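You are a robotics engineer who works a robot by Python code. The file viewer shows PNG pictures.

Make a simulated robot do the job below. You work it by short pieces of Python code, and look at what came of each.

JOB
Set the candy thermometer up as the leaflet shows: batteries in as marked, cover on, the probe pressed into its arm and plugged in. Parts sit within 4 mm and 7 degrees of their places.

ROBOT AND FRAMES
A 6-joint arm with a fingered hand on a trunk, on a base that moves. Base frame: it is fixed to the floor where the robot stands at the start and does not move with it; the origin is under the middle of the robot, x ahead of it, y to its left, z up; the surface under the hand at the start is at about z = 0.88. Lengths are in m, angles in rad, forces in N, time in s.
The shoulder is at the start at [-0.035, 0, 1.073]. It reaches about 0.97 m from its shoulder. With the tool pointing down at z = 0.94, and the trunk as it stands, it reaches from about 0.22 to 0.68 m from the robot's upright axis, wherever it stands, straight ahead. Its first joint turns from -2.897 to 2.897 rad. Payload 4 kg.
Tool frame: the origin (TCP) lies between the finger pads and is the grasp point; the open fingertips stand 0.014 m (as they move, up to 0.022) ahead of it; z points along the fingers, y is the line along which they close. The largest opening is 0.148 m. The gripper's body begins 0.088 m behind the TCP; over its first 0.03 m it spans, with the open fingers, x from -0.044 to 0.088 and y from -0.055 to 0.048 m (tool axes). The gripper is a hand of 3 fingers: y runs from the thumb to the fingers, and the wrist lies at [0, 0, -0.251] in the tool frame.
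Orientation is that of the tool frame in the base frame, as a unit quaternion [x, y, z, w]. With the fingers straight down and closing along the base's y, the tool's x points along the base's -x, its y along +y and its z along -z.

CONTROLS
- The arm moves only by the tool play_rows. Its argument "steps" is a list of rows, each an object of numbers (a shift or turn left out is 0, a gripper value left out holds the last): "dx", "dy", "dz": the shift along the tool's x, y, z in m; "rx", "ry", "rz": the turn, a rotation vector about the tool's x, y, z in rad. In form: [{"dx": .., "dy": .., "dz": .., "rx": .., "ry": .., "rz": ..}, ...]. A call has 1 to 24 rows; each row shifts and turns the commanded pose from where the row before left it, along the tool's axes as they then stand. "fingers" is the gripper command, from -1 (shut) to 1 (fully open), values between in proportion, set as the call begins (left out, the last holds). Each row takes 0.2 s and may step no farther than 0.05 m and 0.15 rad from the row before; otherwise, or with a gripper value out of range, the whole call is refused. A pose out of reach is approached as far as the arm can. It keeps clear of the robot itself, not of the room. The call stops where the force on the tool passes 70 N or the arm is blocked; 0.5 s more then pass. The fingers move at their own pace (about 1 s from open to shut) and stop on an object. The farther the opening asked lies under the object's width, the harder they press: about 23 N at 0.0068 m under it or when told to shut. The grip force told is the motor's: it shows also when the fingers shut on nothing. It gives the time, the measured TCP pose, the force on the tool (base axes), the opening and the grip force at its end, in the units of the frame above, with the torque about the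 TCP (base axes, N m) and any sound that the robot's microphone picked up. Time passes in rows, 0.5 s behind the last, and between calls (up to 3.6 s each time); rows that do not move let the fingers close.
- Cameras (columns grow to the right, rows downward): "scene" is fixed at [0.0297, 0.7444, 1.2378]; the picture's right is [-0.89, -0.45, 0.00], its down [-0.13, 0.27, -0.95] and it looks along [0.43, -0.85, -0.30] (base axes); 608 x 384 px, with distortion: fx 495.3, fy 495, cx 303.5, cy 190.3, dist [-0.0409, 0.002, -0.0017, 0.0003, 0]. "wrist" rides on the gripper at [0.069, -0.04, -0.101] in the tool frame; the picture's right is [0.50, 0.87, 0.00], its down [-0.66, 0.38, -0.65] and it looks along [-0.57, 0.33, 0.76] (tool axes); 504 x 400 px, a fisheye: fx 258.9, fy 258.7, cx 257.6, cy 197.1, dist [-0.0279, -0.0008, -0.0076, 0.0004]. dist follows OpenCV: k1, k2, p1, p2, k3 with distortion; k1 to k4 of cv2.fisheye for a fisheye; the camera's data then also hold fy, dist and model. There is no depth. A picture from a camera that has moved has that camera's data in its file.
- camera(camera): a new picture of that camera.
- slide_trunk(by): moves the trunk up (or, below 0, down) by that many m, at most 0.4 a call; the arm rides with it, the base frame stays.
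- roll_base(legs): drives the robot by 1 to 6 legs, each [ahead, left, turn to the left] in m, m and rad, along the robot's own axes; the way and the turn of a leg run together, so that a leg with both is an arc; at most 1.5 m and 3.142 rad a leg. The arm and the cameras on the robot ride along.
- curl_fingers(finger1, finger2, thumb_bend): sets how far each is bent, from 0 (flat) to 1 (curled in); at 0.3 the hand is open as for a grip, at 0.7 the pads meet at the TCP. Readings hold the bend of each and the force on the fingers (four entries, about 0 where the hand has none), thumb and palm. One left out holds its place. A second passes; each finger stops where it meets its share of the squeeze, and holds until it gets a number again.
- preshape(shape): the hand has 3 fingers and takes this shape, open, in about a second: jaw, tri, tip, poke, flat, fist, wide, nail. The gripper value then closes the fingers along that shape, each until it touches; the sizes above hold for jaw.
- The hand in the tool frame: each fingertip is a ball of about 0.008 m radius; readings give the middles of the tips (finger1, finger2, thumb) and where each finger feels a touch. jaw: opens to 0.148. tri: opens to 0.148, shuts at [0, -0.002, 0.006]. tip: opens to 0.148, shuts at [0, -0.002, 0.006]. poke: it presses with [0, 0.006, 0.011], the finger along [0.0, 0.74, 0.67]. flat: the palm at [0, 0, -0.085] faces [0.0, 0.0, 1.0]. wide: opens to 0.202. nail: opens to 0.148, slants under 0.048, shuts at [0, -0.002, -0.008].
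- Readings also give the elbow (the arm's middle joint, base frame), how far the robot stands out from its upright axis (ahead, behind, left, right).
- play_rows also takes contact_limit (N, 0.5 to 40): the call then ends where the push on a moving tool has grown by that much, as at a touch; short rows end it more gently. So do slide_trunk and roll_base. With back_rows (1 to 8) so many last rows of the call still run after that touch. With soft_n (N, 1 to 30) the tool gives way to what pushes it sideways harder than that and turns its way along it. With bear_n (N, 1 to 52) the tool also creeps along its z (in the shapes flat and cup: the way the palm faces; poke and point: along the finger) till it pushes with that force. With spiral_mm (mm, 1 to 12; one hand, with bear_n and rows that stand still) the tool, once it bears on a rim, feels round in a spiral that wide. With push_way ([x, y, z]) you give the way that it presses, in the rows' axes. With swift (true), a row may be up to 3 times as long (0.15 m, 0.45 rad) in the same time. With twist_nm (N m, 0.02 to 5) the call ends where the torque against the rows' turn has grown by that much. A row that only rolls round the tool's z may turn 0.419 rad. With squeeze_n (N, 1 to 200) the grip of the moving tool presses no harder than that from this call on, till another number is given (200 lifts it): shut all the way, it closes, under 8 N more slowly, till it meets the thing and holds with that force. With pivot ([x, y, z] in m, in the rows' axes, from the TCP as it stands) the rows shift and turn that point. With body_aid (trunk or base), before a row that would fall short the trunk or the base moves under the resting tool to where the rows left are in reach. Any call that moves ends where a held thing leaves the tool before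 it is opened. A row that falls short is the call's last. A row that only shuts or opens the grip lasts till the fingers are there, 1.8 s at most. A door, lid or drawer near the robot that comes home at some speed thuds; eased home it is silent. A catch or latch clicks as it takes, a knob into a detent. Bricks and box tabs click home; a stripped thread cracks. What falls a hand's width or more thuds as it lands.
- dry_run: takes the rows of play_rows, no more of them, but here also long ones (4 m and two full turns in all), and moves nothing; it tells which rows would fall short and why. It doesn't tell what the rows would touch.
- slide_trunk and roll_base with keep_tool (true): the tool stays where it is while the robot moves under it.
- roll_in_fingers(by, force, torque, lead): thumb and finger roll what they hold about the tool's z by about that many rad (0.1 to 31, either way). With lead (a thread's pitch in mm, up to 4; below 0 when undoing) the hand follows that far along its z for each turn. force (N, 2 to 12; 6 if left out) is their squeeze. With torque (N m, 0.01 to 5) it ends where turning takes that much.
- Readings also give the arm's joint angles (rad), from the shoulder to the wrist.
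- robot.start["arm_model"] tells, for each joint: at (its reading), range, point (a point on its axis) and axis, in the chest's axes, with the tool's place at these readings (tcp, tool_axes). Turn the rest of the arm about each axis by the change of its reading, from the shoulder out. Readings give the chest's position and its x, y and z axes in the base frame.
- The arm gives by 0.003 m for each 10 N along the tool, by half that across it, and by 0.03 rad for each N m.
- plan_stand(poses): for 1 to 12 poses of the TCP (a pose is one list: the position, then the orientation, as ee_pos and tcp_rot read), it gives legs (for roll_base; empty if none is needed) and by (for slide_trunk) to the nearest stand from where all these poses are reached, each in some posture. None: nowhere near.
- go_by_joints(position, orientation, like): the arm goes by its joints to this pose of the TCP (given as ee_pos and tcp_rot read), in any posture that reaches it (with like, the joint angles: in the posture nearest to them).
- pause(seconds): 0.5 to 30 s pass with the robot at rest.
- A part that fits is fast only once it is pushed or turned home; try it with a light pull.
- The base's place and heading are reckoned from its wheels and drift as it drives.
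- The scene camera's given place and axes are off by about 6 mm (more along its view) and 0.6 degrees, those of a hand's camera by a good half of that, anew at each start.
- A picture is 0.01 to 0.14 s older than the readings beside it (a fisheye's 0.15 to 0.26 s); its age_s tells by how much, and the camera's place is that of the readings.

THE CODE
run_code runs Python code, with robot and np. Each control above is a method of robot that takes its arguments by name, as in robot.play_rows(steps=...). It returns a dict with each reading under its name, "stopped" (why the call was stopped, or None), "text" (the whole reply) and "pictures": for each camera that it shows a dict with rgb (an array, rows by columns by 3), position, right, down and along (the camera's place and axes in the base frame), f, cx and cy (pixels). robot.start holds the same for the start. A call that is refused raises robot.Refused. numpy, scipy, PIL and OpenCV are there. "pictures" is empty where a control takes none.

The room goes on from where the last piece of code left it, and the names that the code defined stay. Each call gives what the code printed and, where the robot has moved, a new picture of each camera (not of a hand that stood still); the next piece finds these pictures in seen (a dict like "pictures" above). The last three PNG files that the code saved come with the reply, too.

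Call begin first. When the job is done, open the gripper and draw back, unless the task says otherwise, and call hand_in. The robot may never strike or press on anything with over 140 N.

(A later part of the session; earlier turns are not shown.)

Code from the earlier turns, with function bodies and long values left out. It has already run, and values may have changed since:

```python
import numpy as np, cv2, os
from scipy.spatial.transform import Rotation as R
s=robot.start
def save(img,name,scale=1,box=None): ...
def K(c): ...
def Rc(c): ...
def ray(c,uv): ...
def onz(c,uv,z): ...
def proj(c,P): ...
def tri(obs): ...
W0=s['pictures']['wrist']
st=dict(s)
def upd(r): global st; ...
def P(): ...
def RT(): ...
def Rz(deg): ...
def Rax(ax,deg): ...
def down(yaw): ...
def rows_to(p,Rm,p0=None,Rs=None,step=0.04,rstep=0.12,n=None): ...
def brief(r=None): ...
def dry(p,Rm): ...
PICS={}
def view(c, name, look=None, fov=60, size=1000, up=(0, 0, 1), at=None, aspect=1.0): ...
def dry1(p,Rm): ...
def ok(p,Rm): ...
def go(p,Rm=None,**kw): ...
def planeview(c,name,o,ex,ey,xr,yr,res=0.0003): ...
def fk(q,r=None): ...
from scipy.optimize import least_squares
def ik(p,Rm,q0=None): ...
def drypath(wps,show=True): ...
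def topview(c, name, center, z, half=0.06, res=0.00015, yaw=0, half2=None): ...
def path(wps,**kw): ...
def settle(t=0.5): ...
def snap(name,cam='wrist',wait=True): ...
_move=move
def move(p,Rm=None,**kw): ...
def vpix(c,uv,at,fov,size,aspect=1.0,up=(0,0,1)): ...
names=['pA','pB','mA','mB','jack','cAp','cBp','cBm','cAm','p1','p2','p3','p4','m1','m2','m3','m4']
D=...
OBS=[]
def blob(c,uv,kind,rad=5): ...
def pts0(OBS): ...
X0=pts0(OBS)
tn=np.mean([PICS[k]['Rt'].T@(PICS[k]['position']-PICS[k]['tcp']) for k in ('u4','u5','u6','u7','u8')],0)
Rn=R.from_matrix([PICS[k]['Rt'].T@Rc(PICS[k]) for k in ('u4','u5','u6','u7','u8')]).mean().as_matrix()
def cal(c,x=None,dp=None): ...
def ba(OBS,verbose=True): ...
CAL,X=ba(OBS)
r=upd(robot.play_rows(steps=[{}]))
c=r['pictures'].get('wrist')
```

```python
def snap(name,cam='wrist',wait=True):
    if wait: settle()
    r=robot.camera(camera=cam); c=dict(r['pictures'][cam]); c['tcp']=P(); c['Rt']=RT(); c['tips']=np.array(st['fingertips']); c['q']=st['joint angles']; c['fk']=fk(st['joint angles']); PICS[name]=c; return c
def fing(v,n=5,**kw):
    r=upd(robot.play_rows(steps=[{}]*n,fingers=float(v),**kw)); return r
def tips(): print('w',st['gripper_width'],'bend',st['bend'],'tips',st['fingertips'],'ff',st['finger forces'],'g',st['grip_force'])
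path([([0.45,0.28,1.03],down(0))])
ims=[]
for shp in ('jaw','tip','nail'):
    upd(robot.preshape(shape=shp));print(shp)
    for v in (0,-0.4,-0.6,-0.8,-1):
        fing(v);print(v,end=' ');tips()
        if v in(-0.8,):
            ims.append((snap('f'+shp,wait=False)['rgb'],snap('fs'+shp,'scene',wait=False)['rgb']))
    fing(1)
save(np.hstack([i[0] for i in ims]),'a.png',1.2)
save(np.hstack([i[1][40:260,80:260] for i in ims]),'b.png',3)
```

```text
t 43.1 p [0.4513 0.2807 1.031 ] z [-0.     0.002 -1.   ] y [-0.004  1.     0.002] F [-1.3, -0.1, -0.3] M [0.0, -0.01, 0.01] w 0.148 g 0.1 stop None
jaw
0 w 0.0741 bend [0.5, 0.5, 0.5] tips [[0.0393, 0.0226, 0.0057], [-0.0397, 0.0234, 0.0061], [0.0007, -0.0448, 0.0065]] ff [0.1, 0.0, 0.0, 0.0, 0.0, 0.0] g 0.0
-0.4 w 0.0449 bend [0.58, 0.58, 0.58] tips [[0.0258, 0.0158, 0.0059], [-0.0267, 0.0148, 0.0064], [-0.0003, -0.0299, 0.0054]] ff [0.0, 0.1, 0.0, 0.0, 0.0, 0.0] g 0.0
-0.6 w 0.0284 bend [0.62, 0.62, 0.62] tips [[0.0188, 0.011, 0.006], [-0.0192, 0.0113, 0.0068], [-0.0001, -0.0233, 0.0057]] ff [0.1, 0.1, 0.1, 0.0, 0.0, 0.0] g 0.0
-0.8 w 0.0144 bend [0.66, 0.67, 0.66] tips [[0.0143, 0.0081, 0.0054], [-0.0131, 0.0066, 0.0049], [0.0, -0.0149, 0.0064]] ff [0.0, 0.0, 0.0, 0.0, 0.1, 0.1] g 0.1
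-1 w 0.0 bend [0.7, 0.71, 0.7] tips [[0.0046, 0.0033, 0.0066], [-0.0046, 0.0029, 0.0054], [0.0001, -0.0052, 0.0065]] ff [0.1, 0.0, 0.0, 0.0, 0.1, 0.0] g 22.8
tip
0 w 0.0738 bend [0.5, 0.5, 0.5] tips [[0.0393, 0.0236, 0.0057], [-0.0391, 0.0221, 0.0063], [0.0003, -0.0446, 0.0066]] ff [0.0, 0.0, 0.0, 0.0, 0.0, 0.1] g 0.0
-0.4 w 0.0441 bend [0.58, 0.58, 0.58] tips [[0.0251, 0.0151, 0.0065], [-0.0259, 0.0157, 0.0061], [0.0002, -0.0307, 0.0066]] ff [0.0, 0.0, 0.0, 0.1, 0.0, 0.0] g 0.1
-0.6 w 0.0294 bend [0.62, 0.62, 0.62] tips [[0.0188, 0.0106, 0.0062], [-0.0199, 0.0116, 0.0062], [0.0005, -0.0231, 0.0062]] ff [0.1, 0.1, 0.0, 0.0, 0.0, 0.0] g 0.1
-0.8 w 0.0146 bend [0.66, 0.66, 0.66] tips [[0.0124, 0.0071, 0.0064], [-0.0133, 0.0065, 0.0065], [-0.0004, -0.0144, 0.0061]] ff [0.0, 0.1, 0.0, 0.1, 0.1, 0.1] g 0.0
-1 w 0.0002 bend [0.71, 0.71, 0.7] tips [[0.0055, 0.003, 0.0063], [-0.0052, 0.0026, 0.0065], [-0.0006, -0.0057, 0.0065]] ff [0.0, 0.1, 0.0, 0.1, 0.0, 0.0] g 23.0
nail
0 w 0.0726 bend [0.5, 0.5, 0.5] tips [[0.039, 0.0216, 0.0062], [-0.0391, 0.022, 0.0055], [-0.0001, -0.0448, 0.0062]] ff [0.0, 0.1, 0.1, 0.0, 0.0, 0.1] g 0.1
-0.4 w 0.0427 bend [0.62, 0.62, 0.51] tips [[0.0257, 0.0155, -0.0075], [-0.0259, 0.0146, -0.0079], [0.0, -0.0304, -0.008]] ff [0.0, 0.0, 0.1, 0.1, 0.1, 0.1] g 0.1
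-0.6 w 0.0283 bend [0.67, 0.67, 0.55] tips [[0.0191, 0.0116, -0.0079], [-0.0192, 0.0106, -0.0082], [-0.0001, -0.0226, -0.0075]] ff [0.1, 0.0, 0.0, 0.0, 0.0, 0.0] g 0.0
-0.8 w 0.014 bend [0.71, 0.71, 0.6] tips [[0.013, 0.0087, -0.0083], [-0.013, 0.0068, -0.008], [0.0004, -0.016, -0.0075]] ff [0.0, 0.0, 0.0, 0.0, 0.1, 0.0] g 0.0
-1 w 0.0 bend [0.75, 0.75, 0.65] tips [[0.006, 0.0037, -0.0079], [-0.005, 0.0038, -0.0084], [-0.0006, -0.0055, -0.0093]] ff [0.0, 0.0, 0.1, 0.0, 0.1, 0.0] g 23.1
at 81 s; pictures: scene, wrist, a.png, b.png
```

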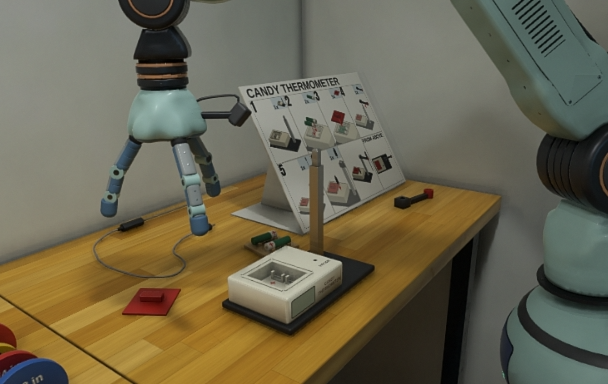

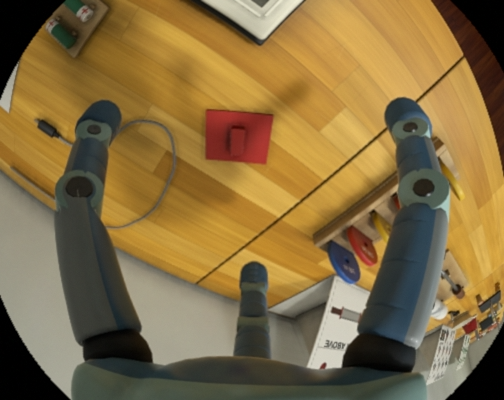

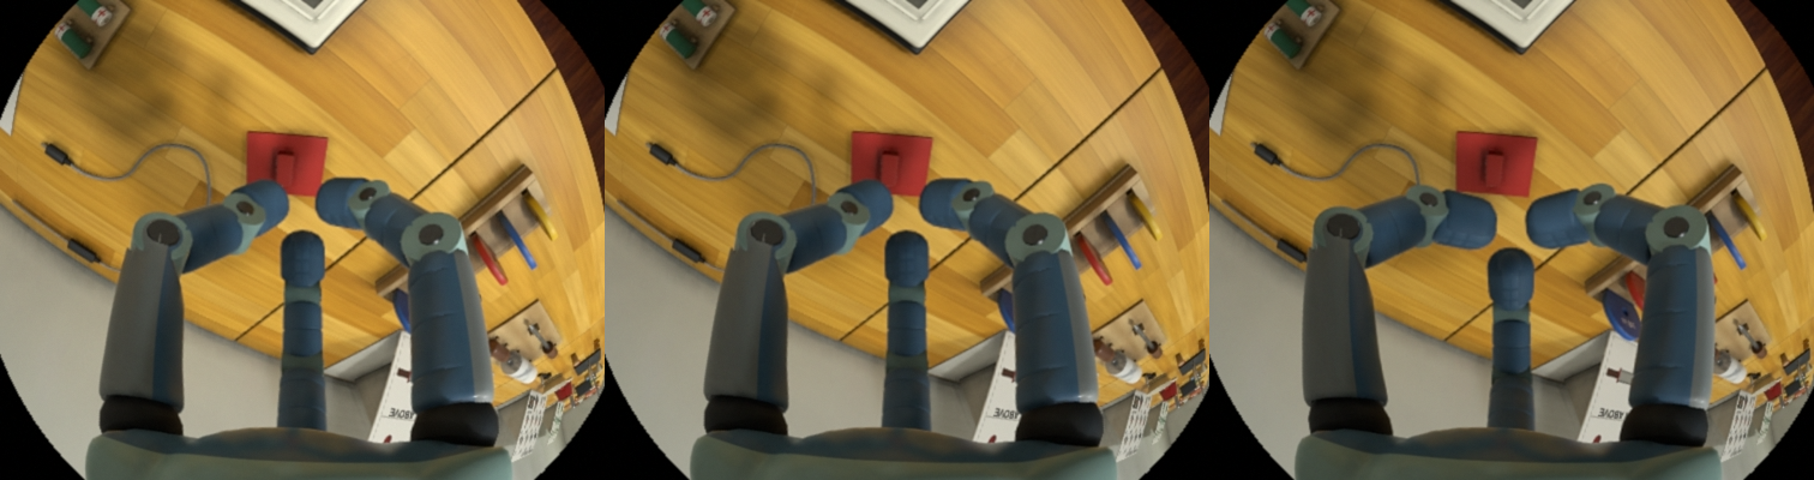

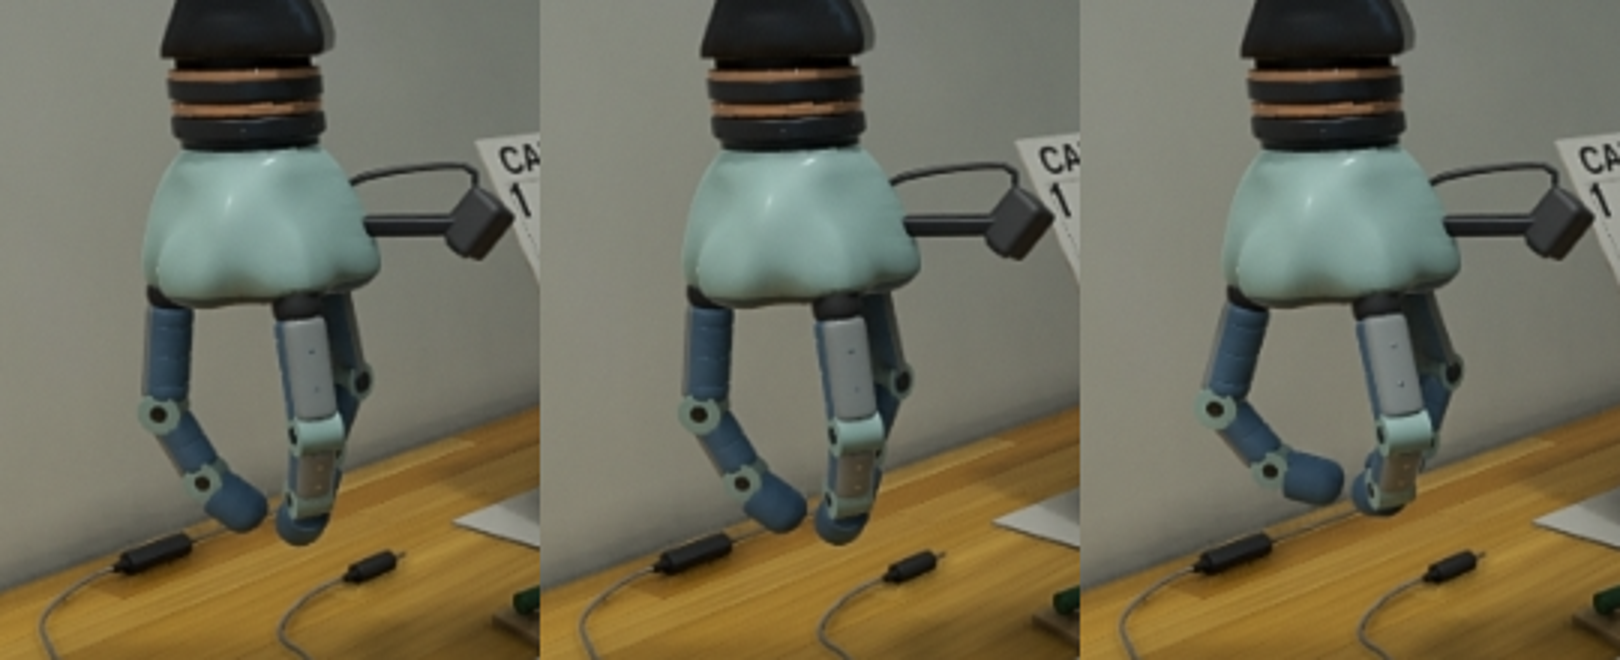

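```python
upd(robot.preshape(shape='jaw'))
def look(name,p,Rm):
    path([(p,Rm)]);return snap(name,wait=False)
snap('c0')
look('c1',[0.50,0.28,0.97],down(-60))
look('b0',[0.47,0.16,0.99],down(-120))
look('b1',[0.47,0.12,0.97],down(-150))
look('b2',[0.48,0.10,0.98],down(-200))
ims=[view(cal(PICS[k]),None,at=[0.435,0.065,0.895],fov=36,size=750) for k in ('b0','b1','b2')]
ims.append(view(cal(PICS['u1']),None,at=[0.435,0.065,0.895],fov=22,size=750))
save(np.vstack([np.hstack(ims[:2]),np.hstack(ims[2:])]),'a.png',1)
```

```text
t 84.8 p [0.5012 0.2786 0.9677] z [ 0.005 -0.003 -1.   ] y [0.866 0.5   0.003] F [-0.5, -0.4, -0.1] M [0.01, 0.03, -0.02] w 0.1481 g 0.0 stop None
t 87.5 p [0.4676 0.161  0.9911] z [-0.004 -0.    -1.   ] y [ 0.866 -0.5   -0.004] F [0.1, 0.3, -0.8] M [-0.01, -0.02, -0.03] w 0.1481 g 0.0 stop None
t 89.3 p [0.47   0.1182 0.9692] z [ 0.006 -0.    -1.   ] y [ 0.499 -0.867  0.003] F [0.5, 0.6, 0.4] M [0.01, -0.03, 0.02] w 0.1481 g 0.0 stop None
t 91.8 p [0.4808 0.1021 0.9809] z [-0.005  0.007 -1.   ] y [-0.344 -0.939 -0.005] F [-0.3, -0.2, 0.3] M [0.02, 0.02, 0.02] w 0.1481 g 0.1 stop None
at 92 s; pictures: scene, wrist, a.png
```

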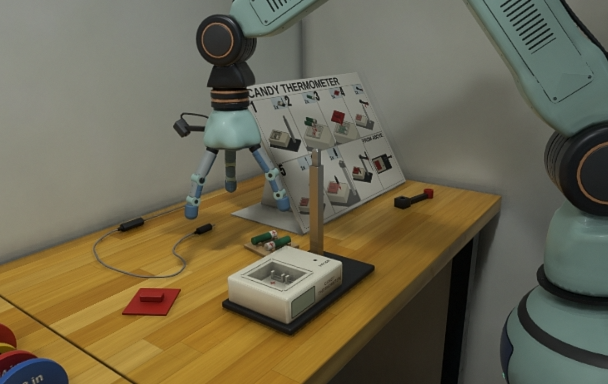

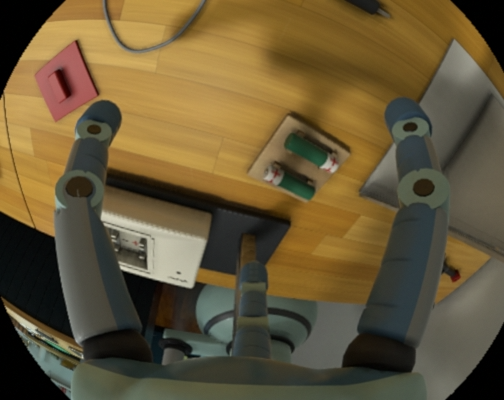

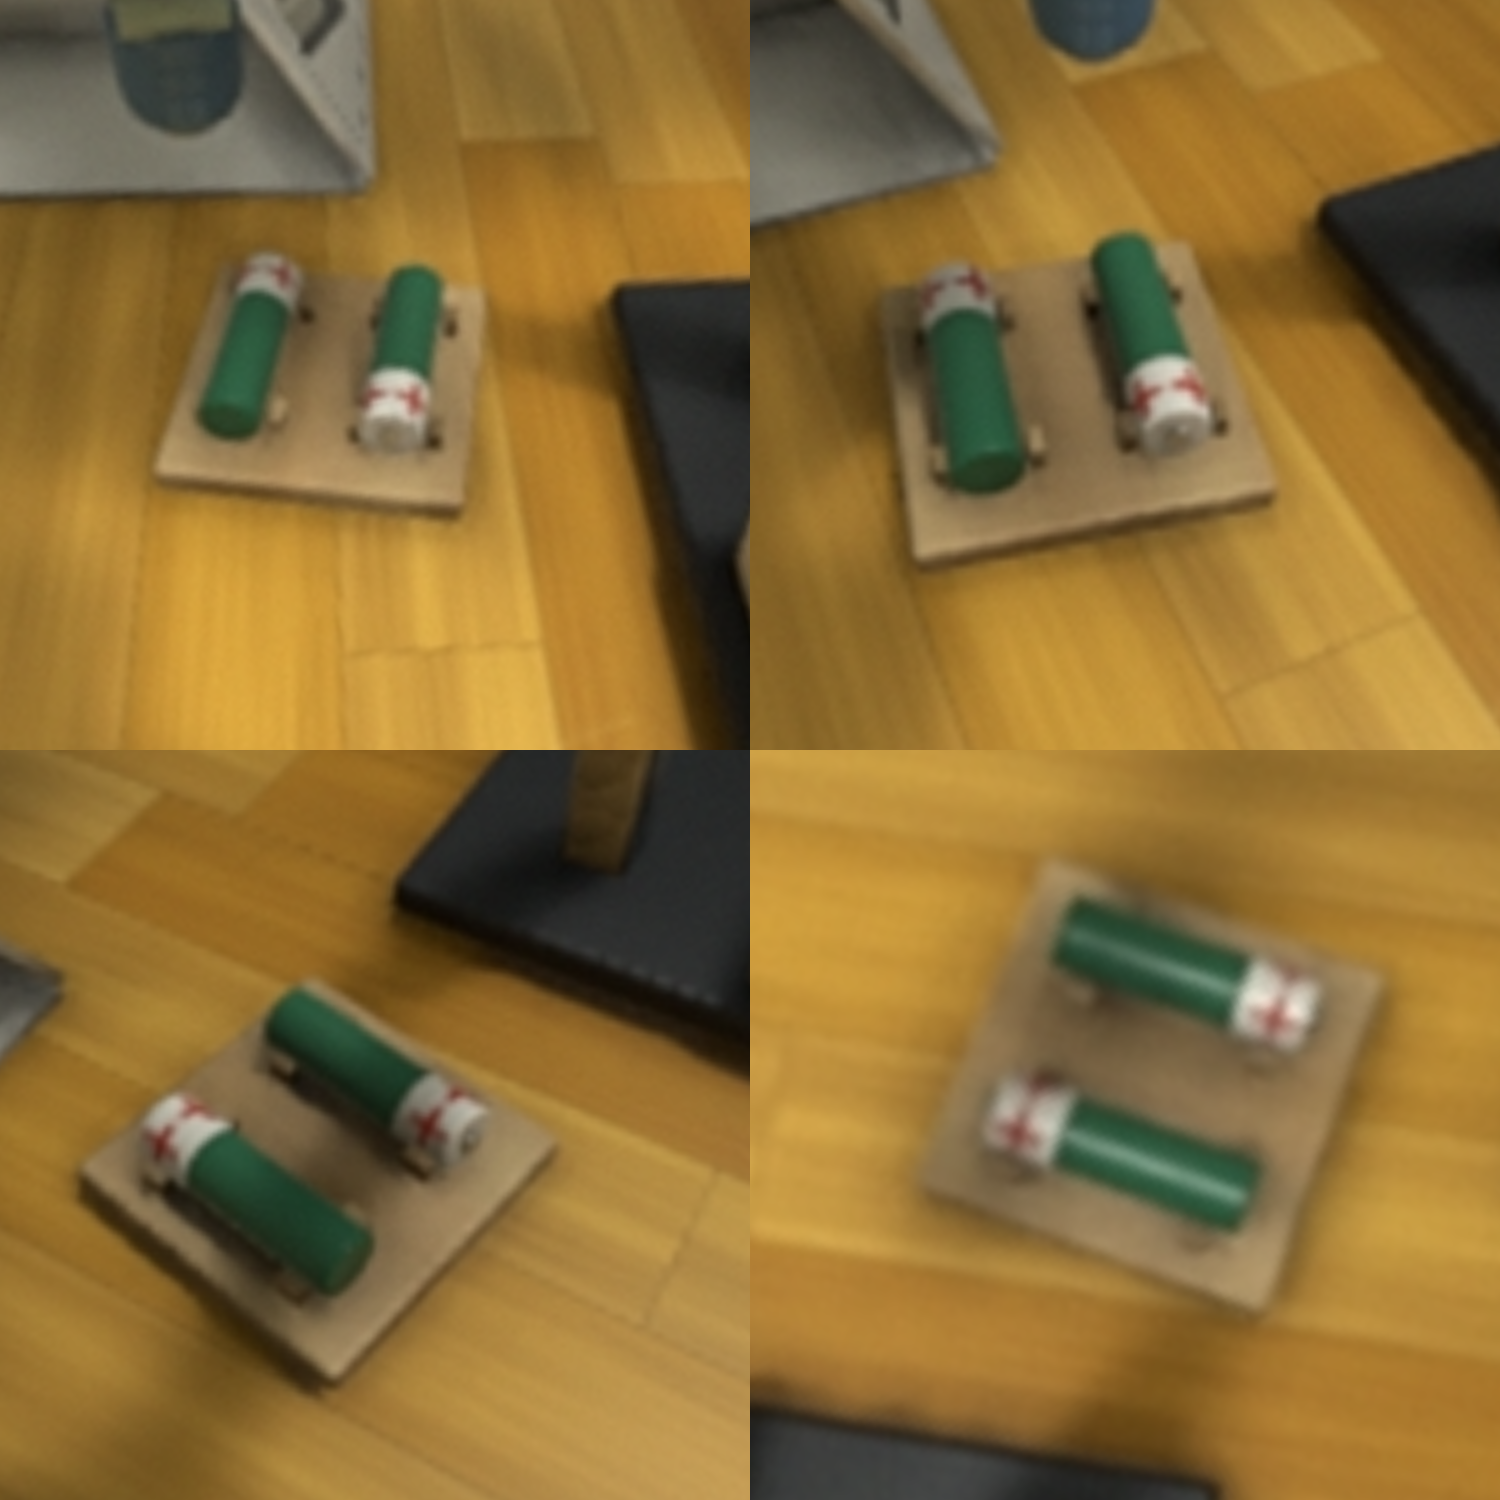

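```python
# hand mask from constant parts of open-jaw pictures
stack=np.array([PICS[k]['rgb'] for k in ('u2','u3','u4','u5','u6','u7','u8','c0','c1','b0','b1','b2','arm1','arm2')]).astype(float)
med=np.median(stack,0);hm=((med[...,0]-med[...,2])<22).astype(np.uint8)
hm=cv2.dilate(hm,np.ones((9,9),np.uint8))
def deskmaps(k,z,x0=0.15,x1=0.8,y0=-0.45,y1=0.45,res=0.0007):
    c=cal(PICS[k]);xs=np.arange(x0,x1,res);ys=np.arange(y0,y1,res)
    Xg,Yg=np.meshgrid(xs,ys);Pw=np.dstack([Xg,Yg,np.full_like(Xg,z)]).reshape(-1,3)
    uv=proj(c,Pw).reshape(*Xg.shape,2).astype(np.float32)
    im=cv2.remap(c['rgb'],uv[...,0],uv[...,1],cv2.INTER_CUBIC).astype(np.float32)
    valid=cv2.remap(1-hm,uv[...,0],uv[...,1],cv2.INTER_NEAREST)>0
    d=Pw-c['position'];valid&=(np.hypot(d[:,0],d[:,1])<1.3*np.abs(d[:,2])).reshape(Xg.shape)
    valid&=((im[...,0]-im[...,2])>55)&(im[...,1]>0.55*im[...,0])
    g=np.log(im.sum(-1)+30);g=cv2.GaussianBlur(g,(0,0),1.0)-cv2.GaussianBlur(g,(0,0),6)
    valid=cv2.erode(valid.astype(np.uint8),np.ones((45,45),np.uint8))>0
    return g,valid,xs,ys
ks=['u4','u5','u6','u7','u8','c0','c1','b0','b1','b2','u2','u3']
zd=0.8835
M={k:deskmaps(k,zd) for k in ks}
sc=np.zeros_like(M['u4'][0]);cnt=np.zeros_like(sc)
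for k in ks: sc+=M[k][0]*M[k][1];cnt+=M[k][1]
avg=(sc/np.maximum(cnt,1)).astype(np.float32)
fe=cv2.goodFeaturesToTrack(avg,150,0.02,25,mask=(cv2.erode((cnt>=3).astype(np.uint8),np.ones((15,15),np.uint8))),blockSize=15).reshape(-1,2).astype(int)
OD=[];h=16;sr=5
for i,(a,b) in enumerate(fe):
    kk=[k for k in ks if M[k][1][b,a]]
    xs,ys=M[kk[0]][2:]
    Pw=np.array([xs[a],ys[b],zd])
    kk.sort(key=lambda k:np.linalg.norm(PICS[k]['position']-Pw))
    T=M[kk[0]][0][b-h:b+h+1,a-h:a+h+1];ob=[(kk[0],'d%d'%i,proj(cal(PICS[kk[0]]),Pw))]
    for k in kk[1:]:
        r=cv2.matchTemplate(M[k][0][b-h-sr:b+h+sr+1,a-h-sr:a+h+sr+1],T,cv2.TM_CCOEFF_NORMED)
        j,l=np.unravel_index(r.argmax(),r.shape)
        if r.max()<0.75 or j in(0,2*sr) or l in(0,2*sr): continue
        g=np.array([r[j,l+1]-r[j,l-1],r[j+1,l]-r[j-1,l]])/2
        hxy=(r[j+1,l+1]+r[j-1,l-1]-r[j+1,l-1]-r[j-1,l+1])/4
        H=np.array([[r[j,l+1]+r[j,l-1]-2*r[j,l],hxy],[hxy,r[j+1,l]+r[j-1,l]-2*r[j,l]]])
        if np.linalg.eigvalsh(-H)[0]<0.012: continue
        dd=np.array([l-sr,j-sr])-np.linalg.solve(H,g)
        ob.append((k,'d%d'%i,proj(cal(PICS[k]),Pw+np.r_[dd*0.0007,0])))
    if len(ob)>=3: OD+=ob
print(len(fe),len(OD),len(set(o[1] for o in OD)))
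CAL,X=ba(OBS+OD)
dz=np.array([X[n] for n in X if n[0]=='d']);print(np.percentile(dz[:,2],[10,50,90]))
print(np.linalg.lstsq(np.c_[dz[:,:2]-[0.4,0.2],np.ones(len(dz))],dz[:,2],rcond=None)[0])
for n in names: print(n,X[n])
```

```text
Traceback (most recent call last):
  File "code18", line 35, in <module>
    g=np.array([r[j,l+1]-r[j,l-1],r[j+1,l]-r[j-1,l]])/2
                                  ~^^^^^^^
IndexError: index 6 is out of bounds for axis 0 with size 6
at 92 s; pictures: none, as the robot has not moved
```

```python
OD=[];h=16;sr=5
for i,(a,b) in enumerate(fe):
    if min(a,b)<30 or b>avg.shape[0]-30 or a>avg.shape[1]-30: continue
    kk=[k for k in ks if M[k][1][b,a]]
    xs,ys=M[kk[0]][2:]
    Pw=np.array([xs[a],ys[b],zd])
    kk.sort(key=lambda k:np.linalg.norm(PICS[k]['position']-Pw))
    T=M[kk[0]][0][b-h:b+h+1,a-h:a+h+1];ob=[(kk[0],'d%d'%i,proj(cal(PICS[kk[0]]),Pw))]
    for k in kk[1:]:
        r=cv2.matchTemplate(M[k][0][b-h-sr:b+h+sr+1,a-h-sr:a+h+sr+1],T,cv2.TM_CCOEFF_NORMED)
        j,l=np.unravel_index(r.argmax(),r.shape)
        if r.max()<0.75 or j in(0,2*sr) or l in(0,2*sr): continue
        g=np.array([r[j,l+1]-r[j,l-1],r[j+1,l]-r[j-1,l]])/2
        hxy=(r[j+1,l+1]+r[j-1,l-1]-r[j+1,l-1]-r[j-1,l+1])/4
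        H=np.array([[r[j,l+1]+r[j,l-1]-2*r[j,l],hxy],[hxy,r[j+1,l]+r[j-1,l]-2*r[j,l]]])
        if np.linalg.eigvalsh(-H)[0]<0.012: continue
        dd=np.array([l-sr,j-sr])-np.linalg.solve(H,g)
        ob.append((k,'d%d'%i,proj(cal(PICS[k]),Pw+np.r_[dd*0.0007,0])))
    if len(ob)>=3: OD+=ob
print(len(fe),len(OD),len(set(o[1] for o in OD)))
# tray corners picked in the last picture
at=[0.435,0.065,0.895]
def vp(k,uv,off,fov,at=at,size=750,aspect=1.0): return vpix(cal(PICS[k]),np.array(uv)-off,at,fov,size,aspect)
OT=[]
for k,off,fov,L in (('b0',(0,0),36,[(156,470),(463,506),(486,290),None,(380,432),(228,422),(386,370),(266,295)]),('b1',(750,0),36,[(917,560),(1274,490),(1190,243),(880,290),(1180,433),(990,471),None,None]),('b2',(0,750),36,[(334,1376),(558,1143),(310,977),(80,1168),(474,1139),(353,1268),None,None]),('u1',(750,750),22,[(1268,1312),(1385,977),(1052,858),(922,1187),None,None,None,None])):
    for n,uv in zip(['t1','t2','t3','t4','nearplus','farminus'],L):
        if uv is not None: OT.append((k,n,vp(k,uv,off,fov)))
CAL,X=ba(OBS+OD+OT)
dz=np.array([X[n] for n in X if n[0]=='d']);print(np.percentile(dz[:,2],[10,50,90]))
print(np.linalg.lstsq(np.c_[dz[:,:2]-[0.4,0.2],np.ones(len(dz))],dz[:,2],rcond=None)[0])
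for n in X: 
    if n[0]!='d': print(n,X[n])
```

```text
49 27 5
cal [ 0.0029 -0.001  -0.0011  0.0023  0.0016 -0.002 ] sd [0.0004 0.0022 0.0025 0.0026 0.0024 0.0028] rms 18.25486225209272
u5 [-0.     -0.0001  0.0003 -0.0026 -0.0007 -0.0007]
u6 [ 0.0001 -0.0004 -0.0002 -0.0004 -0.0004  0.0005]
u7 [-0.0003  0.0012 -0.0001  0.0004  0.0008 -0.0006]
u8 [-0.      0.0002  0.0001  0.0008  0.001  -0.0003]
w0 [ 0.0001  0.0002  0.      0.003  -0.0006  0.0001]
u1 [-0.0002 -0.0002  0.0001 -0.0023  0.001   0.0004]
u2 [ 0.0004 -0.0003  0.0002 -0.0005 -0.007  -0.0006]
u3 [-0.0002 -0.0002  0.     -0.0002  0.0022  0.0202]
u4 [ 0.0001  0.0002 -0.0002  0.0011 -0.0008 -0.0011]
c0 [-0.     -0.     -0.     -0.0001  0.0003  0.0003]
b1 [-0.0001  0.0001  0.      0.0003  0.0007  0.0004]
b2 [ 0.0002  0.0004 -0.0002  0.0026 -0.0016 -0.0012]
b0 [ 0.0001 -0.0004  0.     -0.0016 -0.0006  0.0007]
[0.8823 0.8824 0.8833]
[-0.0027  0.0064  0.8829]
pA [0.3486 0.2132 0.9125]
pB [0.3234 0.2171 0.9125]
mA [0.35   0.2265 0.9127]
mB [0.3249 0.2305 0.9126]
jack [0.3086 0.1613 0.9328]
cAp [0.3631 0.1906 0.931 ]
cBp [0.3018 0.2002 0.9321]
cBm [0.31   0.2521 0.9325]
cAm [0.3704 0.2424 0.9319]
p1 [0.3553 0.2016 0.9237]
p2 [0.3373 0.2045 0.9232]
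p3 [0.33   0.2056 0.9234]
p4 [0.3121 0.2084 0.9233]
m1 [0.3603 0.2348 0.924 ]
m2 [0.3425 0.2377 0.9235]
m3 [0.3353 0.2388 0.9234]
m4 [0.3174 0.2418 0.9239]
t1 [0.4864 0.0781 0.8884]
t2 [0.4216 0.0997 0.8854]
t3 [0.4    0.0381 0.8898]
nearplus [0.4369 0.0876 0.9009]
farminus [0.4692 0.0752 0.898 ]
t4 [0.4647 0.0163 0.8919]
at 92 s; pictures: none, as the robot has not moved
```

```python
bad=('u1','u2','u3')
ALL=[o for o in OBS+OD+OT if o[0] not in bad]
CAL,X=ba(ALL)
for n in X: print(n,X[n])
for k,n,uv in ALL:
    if n in X:
        e=proj(cal(PICS[k]),X[n])-uv
        if np.linalg.norm(e)>2: print(k,n,e)
def draw(im,c,at,fov,size,pts,col=(255,0,255),aspect=1.0,rad=2,up=(0,0,1)):
    z=np.array(at,float)-c['position'];z/=np.linalg.norm(z);x=np.cross(z,up);x/=np.linalg.norm(x);y=np.cross(z,x)
    W=size;H=int(size*aspect);f=W/2/np.tan(np.radians(fov/2))
    d=np.array(pts).reshape(-1,3)-c['position']
    for q in d: cv2.circle(im,(int(round(W/2+f*(q@x)/(q@z))),int(round(H/2+f*(q@y)/(q@z)))),rad,col,-1)
    return im
def ball(c,ctr,r,n=24):
    d=np.array(ctr)-c['position'];d/=np.linalg.norm(d);a=np.cross(d,[0.3,0.2,1]);a/=np.linalg.norm(a);b=np.cross(d,a)
    t=np.linspace(0,2*np.pi,n,endpoint=False);return ctr+r*(np.outer(np.cos(t),a)+np.outer(np.sin(t),b))
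def camtcp(c):
    Rt=Rc(c)@Rn.T;return c['position']-Rt@tn,Rt
c=cal(PICS['fjaw']);p,Rt=camtcp(PICS['fjaw'])
im=view(c,None,at=p+Rt@[0,0,0.006],fov=40,size=900)
for t in [(0.0133,0.0077,0.006),(-0.0133,0.0077,0.006),(0,-0.0154,0.006)]: draw(im,c,p+Rt@[0,0,0.006],40,900,ball(c,p+Rt@np.array(t),0.008))
c=cal(PICS['c0']);p,Rt=camtcp(PICS['c0'])
im2=view(c,None,at=p+Rt@[0,0,0.006],fov=100,size=900)
for t in [(0.071,0.041,0.006),(-0.071,0.041,0.006),(0,-0.082,0.006)]: draw(im2,c,p+Rt@[0,0,0.006],100,900,ball(c,p+Rt@np.array(t),0.008))
save(np.hstack([im,im2]),'a.png')
for k in PICS:
    if 'fk' in PICS[k] and PICS[k]['model']=='fisheye': print(k,camtcp(PICS[k])[0]-PICS[k]['tcp'],PICS[k]['fk'][0]-PICS[k]['tcp'])
```

```text
cal [ 0.0034 -0.0012 -0.0014  0.0002 -0.0009  0.0012] sd [0.0004 0.0023 0.0026 0.0026 0.0026 0.003 ] rms 0.6446982619469512
u5 [-0.0001 -0.0002  0.0003 -0.0023  0.0001 -0.0004]
u6 [ 0.0001 -0.0003 -0.0002 -0.0003 -0.0005  0.0007]
u7 [-0.0003  0.0006 -0.0001  0.0009  0.0013  0.0007]
u8 [ 0.0001 -0.0001  0.      0.0002  0.0003 -0.0003]
w0 [-0.      0.0001  0.      0.0012  0.0002  0.0002]
u4 [ 0.      0.0002 -0.0002  0.0019  0.0002 -0.0001]
c0 [ 0.0001 -0.0001  0.0001 -0.0011 -0.0007 -0.0001]
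b1 [-0.0001  0.0001  0.0001 -0.0001  0.001  -0.0001]
b2 [ 0.0003  0.0004 -0.0001  0.0016 -0.0012 -0.0008]
b0 [ 0.     -0.0005  0.0001 -0.002  -0.0005  0.0001]
pA [0.3485 0.2129 0.9123]
pB [0.3233 0.2169 0.9123]
mA [0.35   0.2263 0.9126]
mB [0.3249 0.2304 0.9125]
jack [0.3084 0.1611 0.9328]
cAp [0.363  0.1902 0.9309]
cBp [0.3017 0.2001 0.932 ]
cBm [0.31   0.2521 0.9323]
cAm [0.3705 0.2422 0.9318]
p1 [0.3552 0.2013 0.9236]
p2 [0.3372 0.2043 0.9231]
p3 [0.3299 0.2054 0.9233]
p4 [0.3119 0.2083 0.9232]
m1 [0.3604 0.2346 0.9238]
m2 [0.3426 0.2376 0.9234]
m3 [0.3354 0.2387 0.9232]
m4 [0.3174 0.2417 0.9238]
d1 [0.399  0.3427 0.8838]
d2 [0.4395 0.1301 0.8824]
d7 [0.4183 0.1308 0.8822]
d20 [0.4556 0.1193 0.8824]
d45 [0.4587 0.1375 0.8822]
t1 [0.4863 0.0776 0.8891]
t2 [0.4226 0.1013 0.8883]
t3 [0.3981 0.0369 0.8886]
nearplus [0.4366 0.0872 0.901 ]
farminus [0.4689 0.0746 0.8981]
t4 [0.4638 0.0147 0.8911]
u7 cAp [ 1.608  -1.3364]
u7 cBm [ 1.6622 -1.1862]
fjaw [-0.0015  0.0015 -0.0004] [-0.0002 -0.0006 -0.0005]
ftip [-0.0015  0.0015 -0.0004] [-0.0002 -0.0006 -0.0005]
fnail [-0.0015  0.0015 -0.0004] [-0.0002 -0.0006 -0.0005]
c0 [-0.0015  0.0015 -0.0003] [-0.0002 -0.0006 -0.0005]
c1 [-0.0007  0.0021  0.0005] [-0.0006 -0.0005 -0.0012]
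b0 [ 0.0007  0.0021 -0.0003] [ 0.0009 -0.0014 -0.001 ]
b1 [0.0009 0.0021 0.0006] [0.0008 0.0002 0.0008]
b2 [-0.0005  0.0008  0.    ] [ 0.     -0.0004 -0.0003]
at 92 s; pictures: a.png
```

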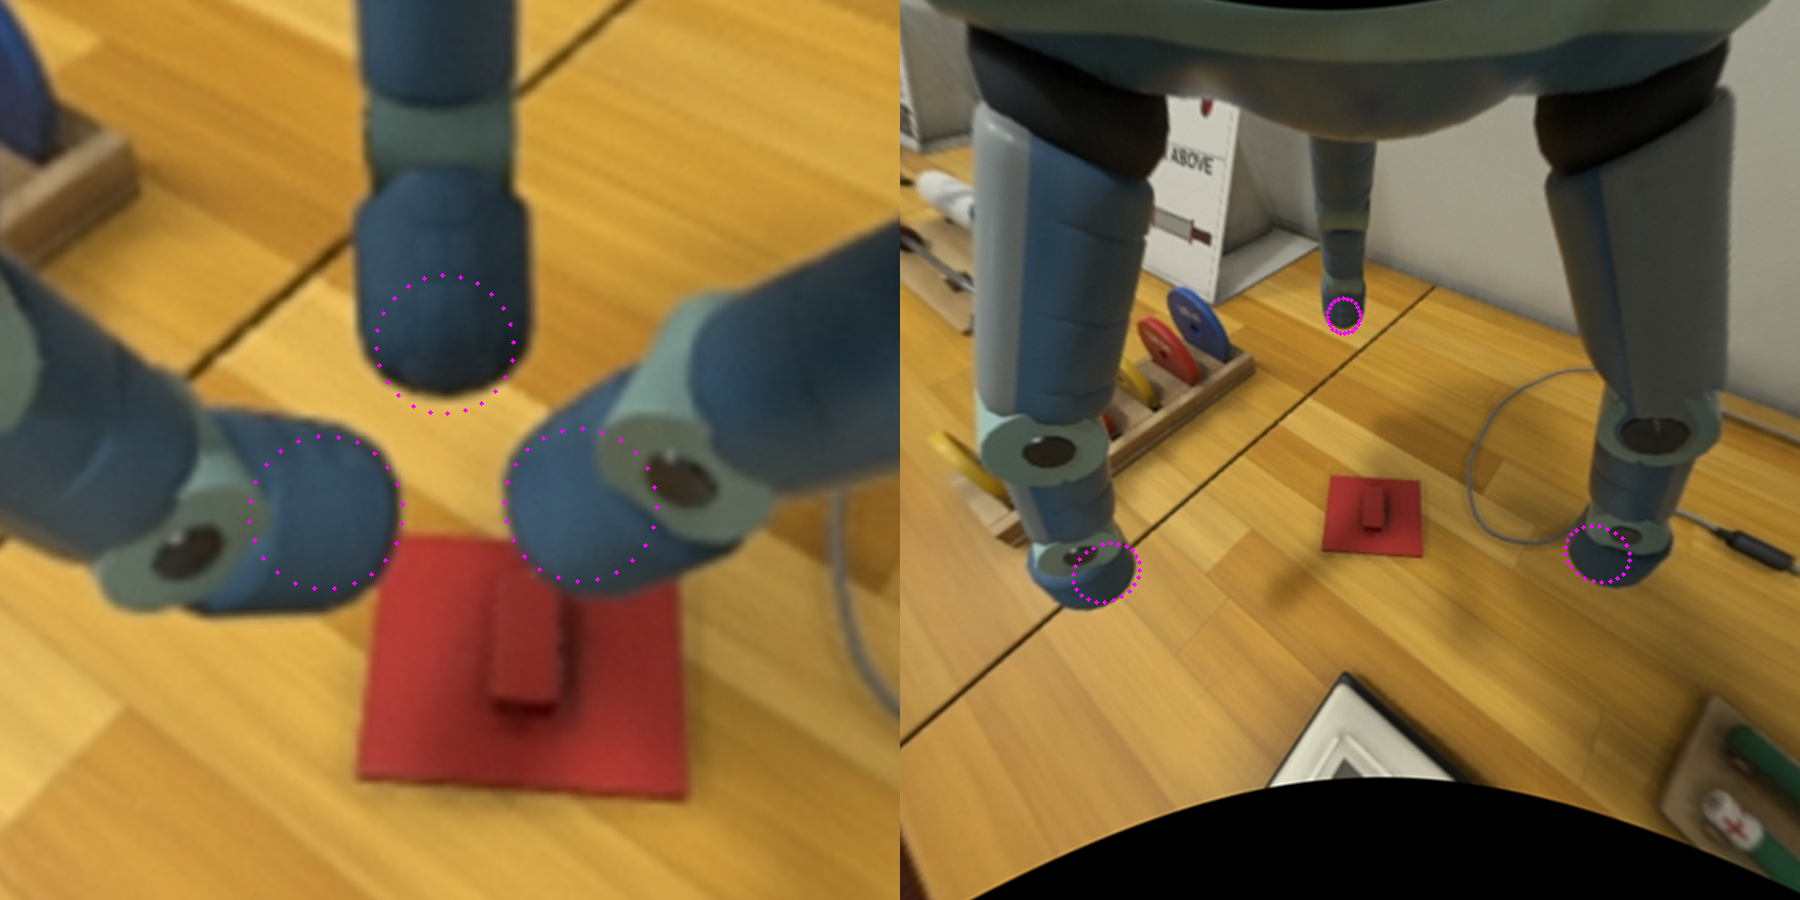

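```python
def cylpts(ctr,ax,r,l0,l1,n=24):
    ax=np.array(ax,float);ax/=np.linalg.norm(ax);a=np.cross(ax,[0.01,0.02,1]) if abs(ax[2])<0.9 else np.cross(ax,[1,0,0]);a/=np.linalg.norm(a);b=np.cross(ax,a)
    t=np.linspace(0,2*np.pi,n,endpoint=False);ring=r*(np.outer(np.cos(t),a)+np.outer(np.sin(t),b))
    return np.r_[ctr+ring+l0*ax,ctr+ring+l1*ax]
def cylhit(o,D,ctr,ax,r,l0,l1):
    # returns axial coordinate of first hit (nan if none)
    w=o-ctr;da=D@ax;wa=w@ax;Dp=D-da[:,None]*ax;wp=w-wa*ax
    A=(Dp**2).sum(1);B=Dp@wp;C=wp@wp-r*r;disc=B*B-A*C;ok_=disc>0;sq=np.sqrt(np.maximum(disc,0))
    t0=(-B-sq)/A;t1=(-B+sq)/A
    ta=(l0-wa)/da;tb=(l1-wa)/da;tl=np.minimum(ta,tb);th=np.maximum(ta,tb)
    te=np.maximum(t0,tl);ok_&=te<np.minimum(t1,th)
    return np.where(ok_,wa+te*da,np.nan)
from scipy.optimize import minimize
def fitbat(keys,ctr,az,el=0,free=(0,1,2,3),L=0.0445,r=0.007,Lw=0.012,name=None,verbose=True):
    data=[]
    for k in keys:
        c=cal(PICS[k]);uv=proj(c,ctr);R_=int(0.04/np.linalg.norm(ctr-c['position'])*c['f'])
        u0,v0=max(0,int(uv[0])-R_),max(0,int(uv[1])-R_);p=c['rgb'][v0:v0+2*R_,u0:u0+2*R_].astype(float)
        g=(p[...,1]-p[...,0])/(p[...,1]+p[...,0]+10);g=np.clip((g+0.08)/0.3,0,1)
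        U,V=np.meshgrid(u0+(np.arange(p.shape[1]*3)-1)/3,v0+(np.arange(p.shape[0]*3)-1)/3)
        data.append((c,ray(c,np.c_[U.ravel(),V.ravel()]),g,U.shape))
    x0=np.r_[ctr,np.radians(az)*0.02,np.radians(el)*0.02,r,L,Lw]
    def unpack(y):
        x=x0.copy();x[list(free)]+=np.array(y)*0.001;a=x[3]/0.02;e=x[4]/0.02
        return x,np.array([np.cos(a)*np.cos(e),np.sin(a)*np.cos(e),np.sin(e)])
    def cost(y):
        x,ax=unpack(y);tot=0
        for c,D,g,shp in data:
            h=cylhit(c['position'],D,x[:3],ax,x[5],-x[6]/2,x[6]/2)
            m=(h<x[6]/2-x[7]).reshape(shp).astype(np.float32);m=cv2.resize(m,(g.shape[1],g.shape[0]),interpolation=cv2.INTER_AREA);m=cv2.GaussianBlur(m,(0,0),0.8)
            tot+=((m-g)**2).sum()
        return tot
    n=len(free);res=minimize(cost,np.zeros(n),method='Nelder-Mead',options=dict(initial_simplex=np.r_[np.zeros((1,n)),1.5*np.eye(n)],xatol=0.03,fatol=0.05,maxfev=600))
    x,ax=unpack(res.x)
    if verbose: print('ctr',x[:3],'az',np.degrees(x[3]/0.02).round(1),'el',np.degrees(x[4]/0.02).round(1),'r,L,Lw',x[5:])
    return x,ax
xn,axn=fitbat(['b0','b1','b2'],np.array([0.428,0.065,0.899]),70,free=(0,1,2,3,5,6))
xf,axf=fitbat(['b0','b1','b2'],np.array([0.461,0.054,0.899]),-110,free=(0,1,2,3,5,6))
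ims=[]
for k in ('b0','b1','b2'):
    c=cal(PICS[k]);im=view(c,None,at=[0.445,0.06,0.895],fov=26,size=600)
    for x,ax in ((xn,axn),(xf,axf)): draw(im,c,[0.445,0.06,0.895],26,600,cylpts(x[:3],ax,x[5],-x[6]/2,x[6]/2),rad=1)
    ims.append(im)
save(np.hstack(ims),'a.png')
path([([0.48,0.19,0.97],down(-150))]);fing(-0.8)
path([([0.48,0.19,0.91],down(-150))])
r=_move(P()-[0,0,0.022],step=0.002,contact_limit=2.0);print(r['text'])
settle();brief();print(fk(st['joint angles'])[0]);tips()
path([([0.48,0.19,0.96],down(-150))])
```

```text
ctr [0.4259 0.0619 0.8973] az 68.9 el 0.0 r,L,Lw [0.0065 0.0465 0.012 ]
ctr [0.4603 0.0511 0.8979] az -110.2 el 0.0 r,L,Lw [0.0068 0.0469 0.012 ]
t 94.2 p [0.4802 0.1883 0.9685] z [-0.002 -0.009 -1.   ] y [ 0.499 -0.867  0.007] F [0.1, 0.5, 1.0] M [0.03, -0.02, 0.01] w 0.1481 g 0.0 stop None
t 98.8 p [0.4814 0.192  0.9101] z [ 0.003  0.005 -1.   ] y [ 0.507 -0.862 -0.003] F [-0.4, 0.0, -0.2] M [0.0, 0.03, 0.0] w 0.0158 g 0.1 stop None
t 101.4 p [0.4787 0.1912 0.8946] z [ 0.001  0.004 -1.   ] y [ 0.507 -0.862 -0.003] F [0.1, 0.1, 1.0] M [0.04, 0.0, 0.03] w 0.0158 g 0.0 stop stopped in row 11: the force on the tool changed by as much as was asked; the commanded pose now lies on the row's line, as far along as the tool got
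time: 101.4
ee_pos: [0.4787, 0.1912, 0.8946]
tcp_rot: [0.965, 0.263, 0.001, -0.002]
ft_force: [0.1, 0.1, 1.0]
moment: [0.04, 0.0, 0.03]
gripper_width: 0.0158
grip_force: 0.0
shape: jaw
bend: [0.66, 0.66, 0.66]
finger forces: [0.1, 0.1, 0.1, 0.1, 0.4, 0.0]
fingertips: [[0.0128, 0.0084, 0.0049], [-0.0124, 0.0068, 0.0054], [0.0008, -0.0155, 0.0059]]
touch: [-, -, [-0.0028, -0.0167, 0.0152]]
joint angles: [-0.368, 0.51, 0.0, 1.618, -0.077, 0.855, 1.454]
elbow: [0.2151, 0.0773, 1.3422]
joints allow a turn about the tool's z of: [1.571, -4.363]
trunk travel left (down, up): [-0.225, 0.092]
robot x, y, heading: [-0.0025, 0.0015, -0.001]
stands out: [0.541, 0.302, 0.353, 0.26]
chest position: [-0.064, -0.0004, 1.0773]
chest axes: [[0.9857, 0.0, -0.1685], [0.0, 1.0, 0.0], [0.1685, 0.0, 0.9857]]
stopped in row 11: the force on the tool changed by as much as was asked; the commanded pose now lies on the row's line, as far along as the tool got
t 101.9 p [0.48   0.1917 0.8951] z [ 0.001  0.004 -1.   ] y [ 0.507 -0.862 -0.003] F [-0.5, -0.1, -0.8] M [-0.01, 0.04, -0.03] w 0.0158 g 0.1 stop None
[0.4808 0.1912 0.8945]
w 0.0158 bend [0.66, 0.66, 0.66] tips [[0.0128, 0.0084, 0.0049], [-0.0124, 0.0068, 0.0054], [0.0008, -0.0155, 0.0059]] ff [0.1, 0.0, 0.1, 0.1, 0.1, 0.0] g 0.1
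t 103.3 p [0.4803 0.189  0.9596] z [ 0.005  0.003 -1.   ] y [ 0.499 -0.867 -0.   ] F [-0.4, -0.1, 0.5] M [-0.04, 0.01, 0.0] w 0.0158 g 0.0 stop None
at 103 s; pictures: scene, wrist, a.png
```

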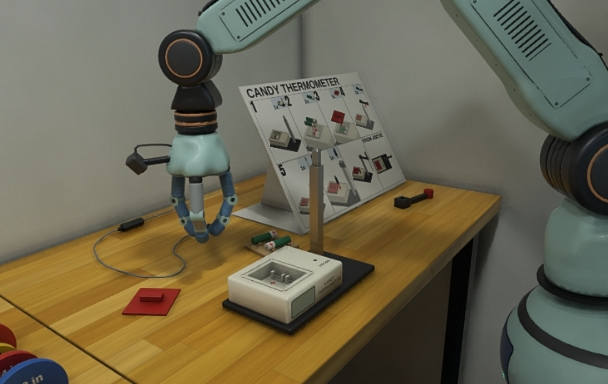

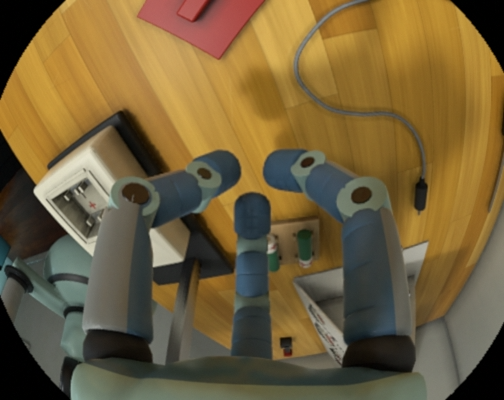

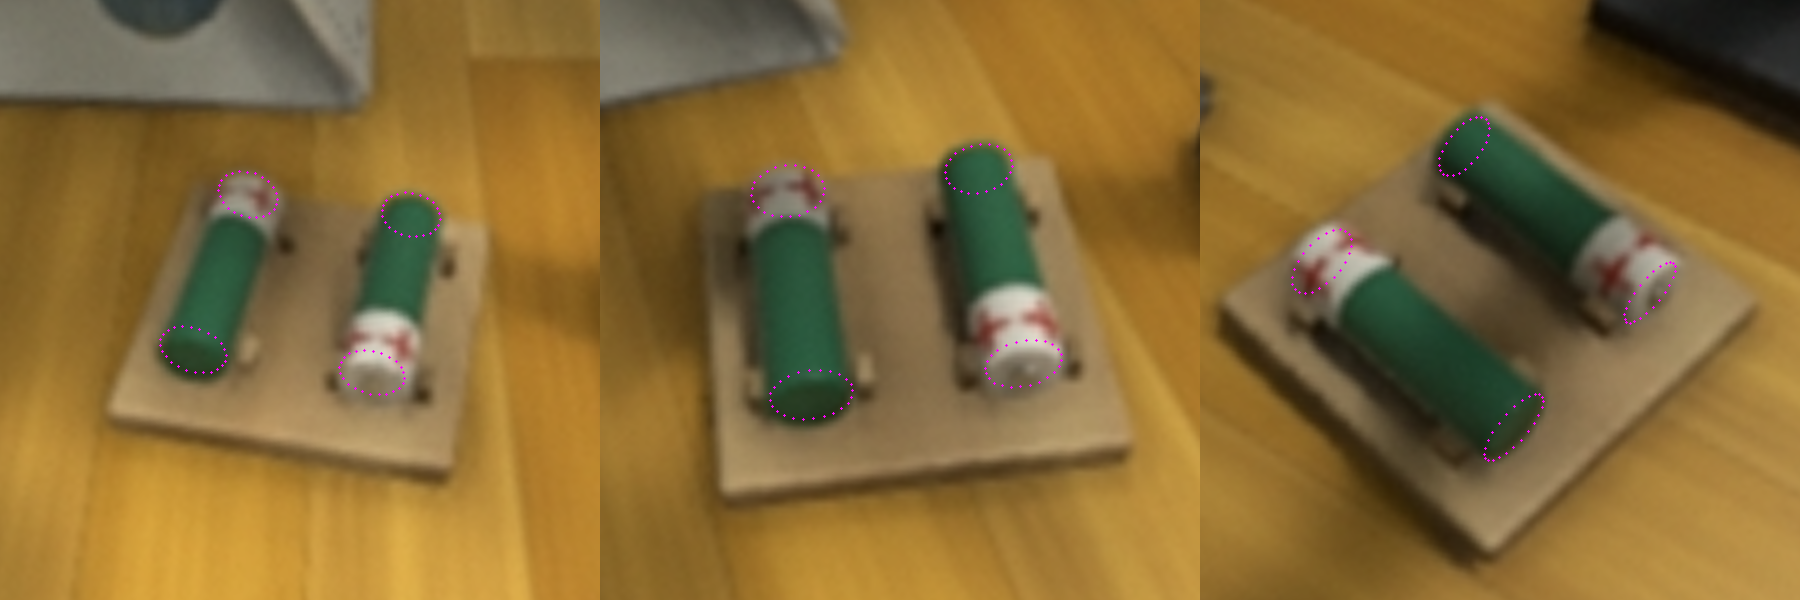

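```python
at=[0.435,0.065,0.895]
o1=[('b1',vp('b1',(940,460),(750,0),36)),('b2',vp('b2',(285,1282),(0,750),36))]
o2=[('b1',vp('b1',(1036,438),(750,0),36)),('b2',vp('b2',(355,1215),(0,750),36)),('b0',vp('b0',(279,408),(0,0),36))]
CAL=CAL+np.r_[0.002*Rn[2],0,0,0];print(CAL)
for n in X: X[n]=X[n]-[0,0,0.002]
def T(ob): return tri([(cal(PICS[k]),uv) for k,uv in ob])
print(T(o1),T(o2))
xn[2]-=0.002;xf[2]-=0.002
# unit frame
cA=np.mean([X[n] for n in('p1','p2','m1','m2')],0);cB=np.mean([X[n] for n in('p3','p4','m3','m4')],0)
d=np.mean([X['m%d'%i]-X['p%d'%i] for i in (1,2,3,4)],0);d2=X['p1']-X['p4']+X['m1']-X['m4']
print(cA,cB,np.degrees(np.arctan2(d[1],d[0])),np.degrees(np.arctan2(d2[1],d2[0]))+90,np.mean([X[n] for n in('cAp','cAm','cBp','cBm')],0))
fing(1)
look('p0',[0.46,0.13,1.03],down(-170))
look('p1',[0.44,0.17,1.08],down(-150))
ims=[view(cal(PICS[k]),None,at=[0.341,0.088,1.04],fov=40,size=700) for k in ('p0','p1')]
save(np.hstack(ims),'a.png')
```

```text
[ 0.0034 -0.0025  0.0001  0.0002 -0.0009  0.0012]
(array([0.4743, 0.0625, 0.8922]), [array([-0.5,  1. ]), array([-0.4, -1.2])]) (array([0.4577, 0.0698, 0.8937]), [array([-0.4, -0.1]), array([-0.5, -1.5]), array([-0.7,  1. ])])
[0.3488 0.2194 0.9215] [0.3237 0.2235 0.9214] 80.7951999476072 80.69768086048825 [0.3363 0.2212 0.9298]
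t 107.0 p [0.4592 0.1284 1.0305] z [-0.004 -0.004 -1.   ] y [ 0.167 -0.986  0.004] F [0.2, 0.1, -0.4] M [-0.02, 0.01, -0.01] w 0.1476 g 0.0 stop None
t 108.5 p [0.4393 0.1733 1.0801] z [-0.002 -0.001 -1.   ] y [ 0.5   -0.866 -0.001] F [0.4, 0.0, -0.2] M [-0.01, -0.01, 0.01] w 0.1476 g 0.1 stop None
at 108 s; pictures: scene, wrist, a.png
```

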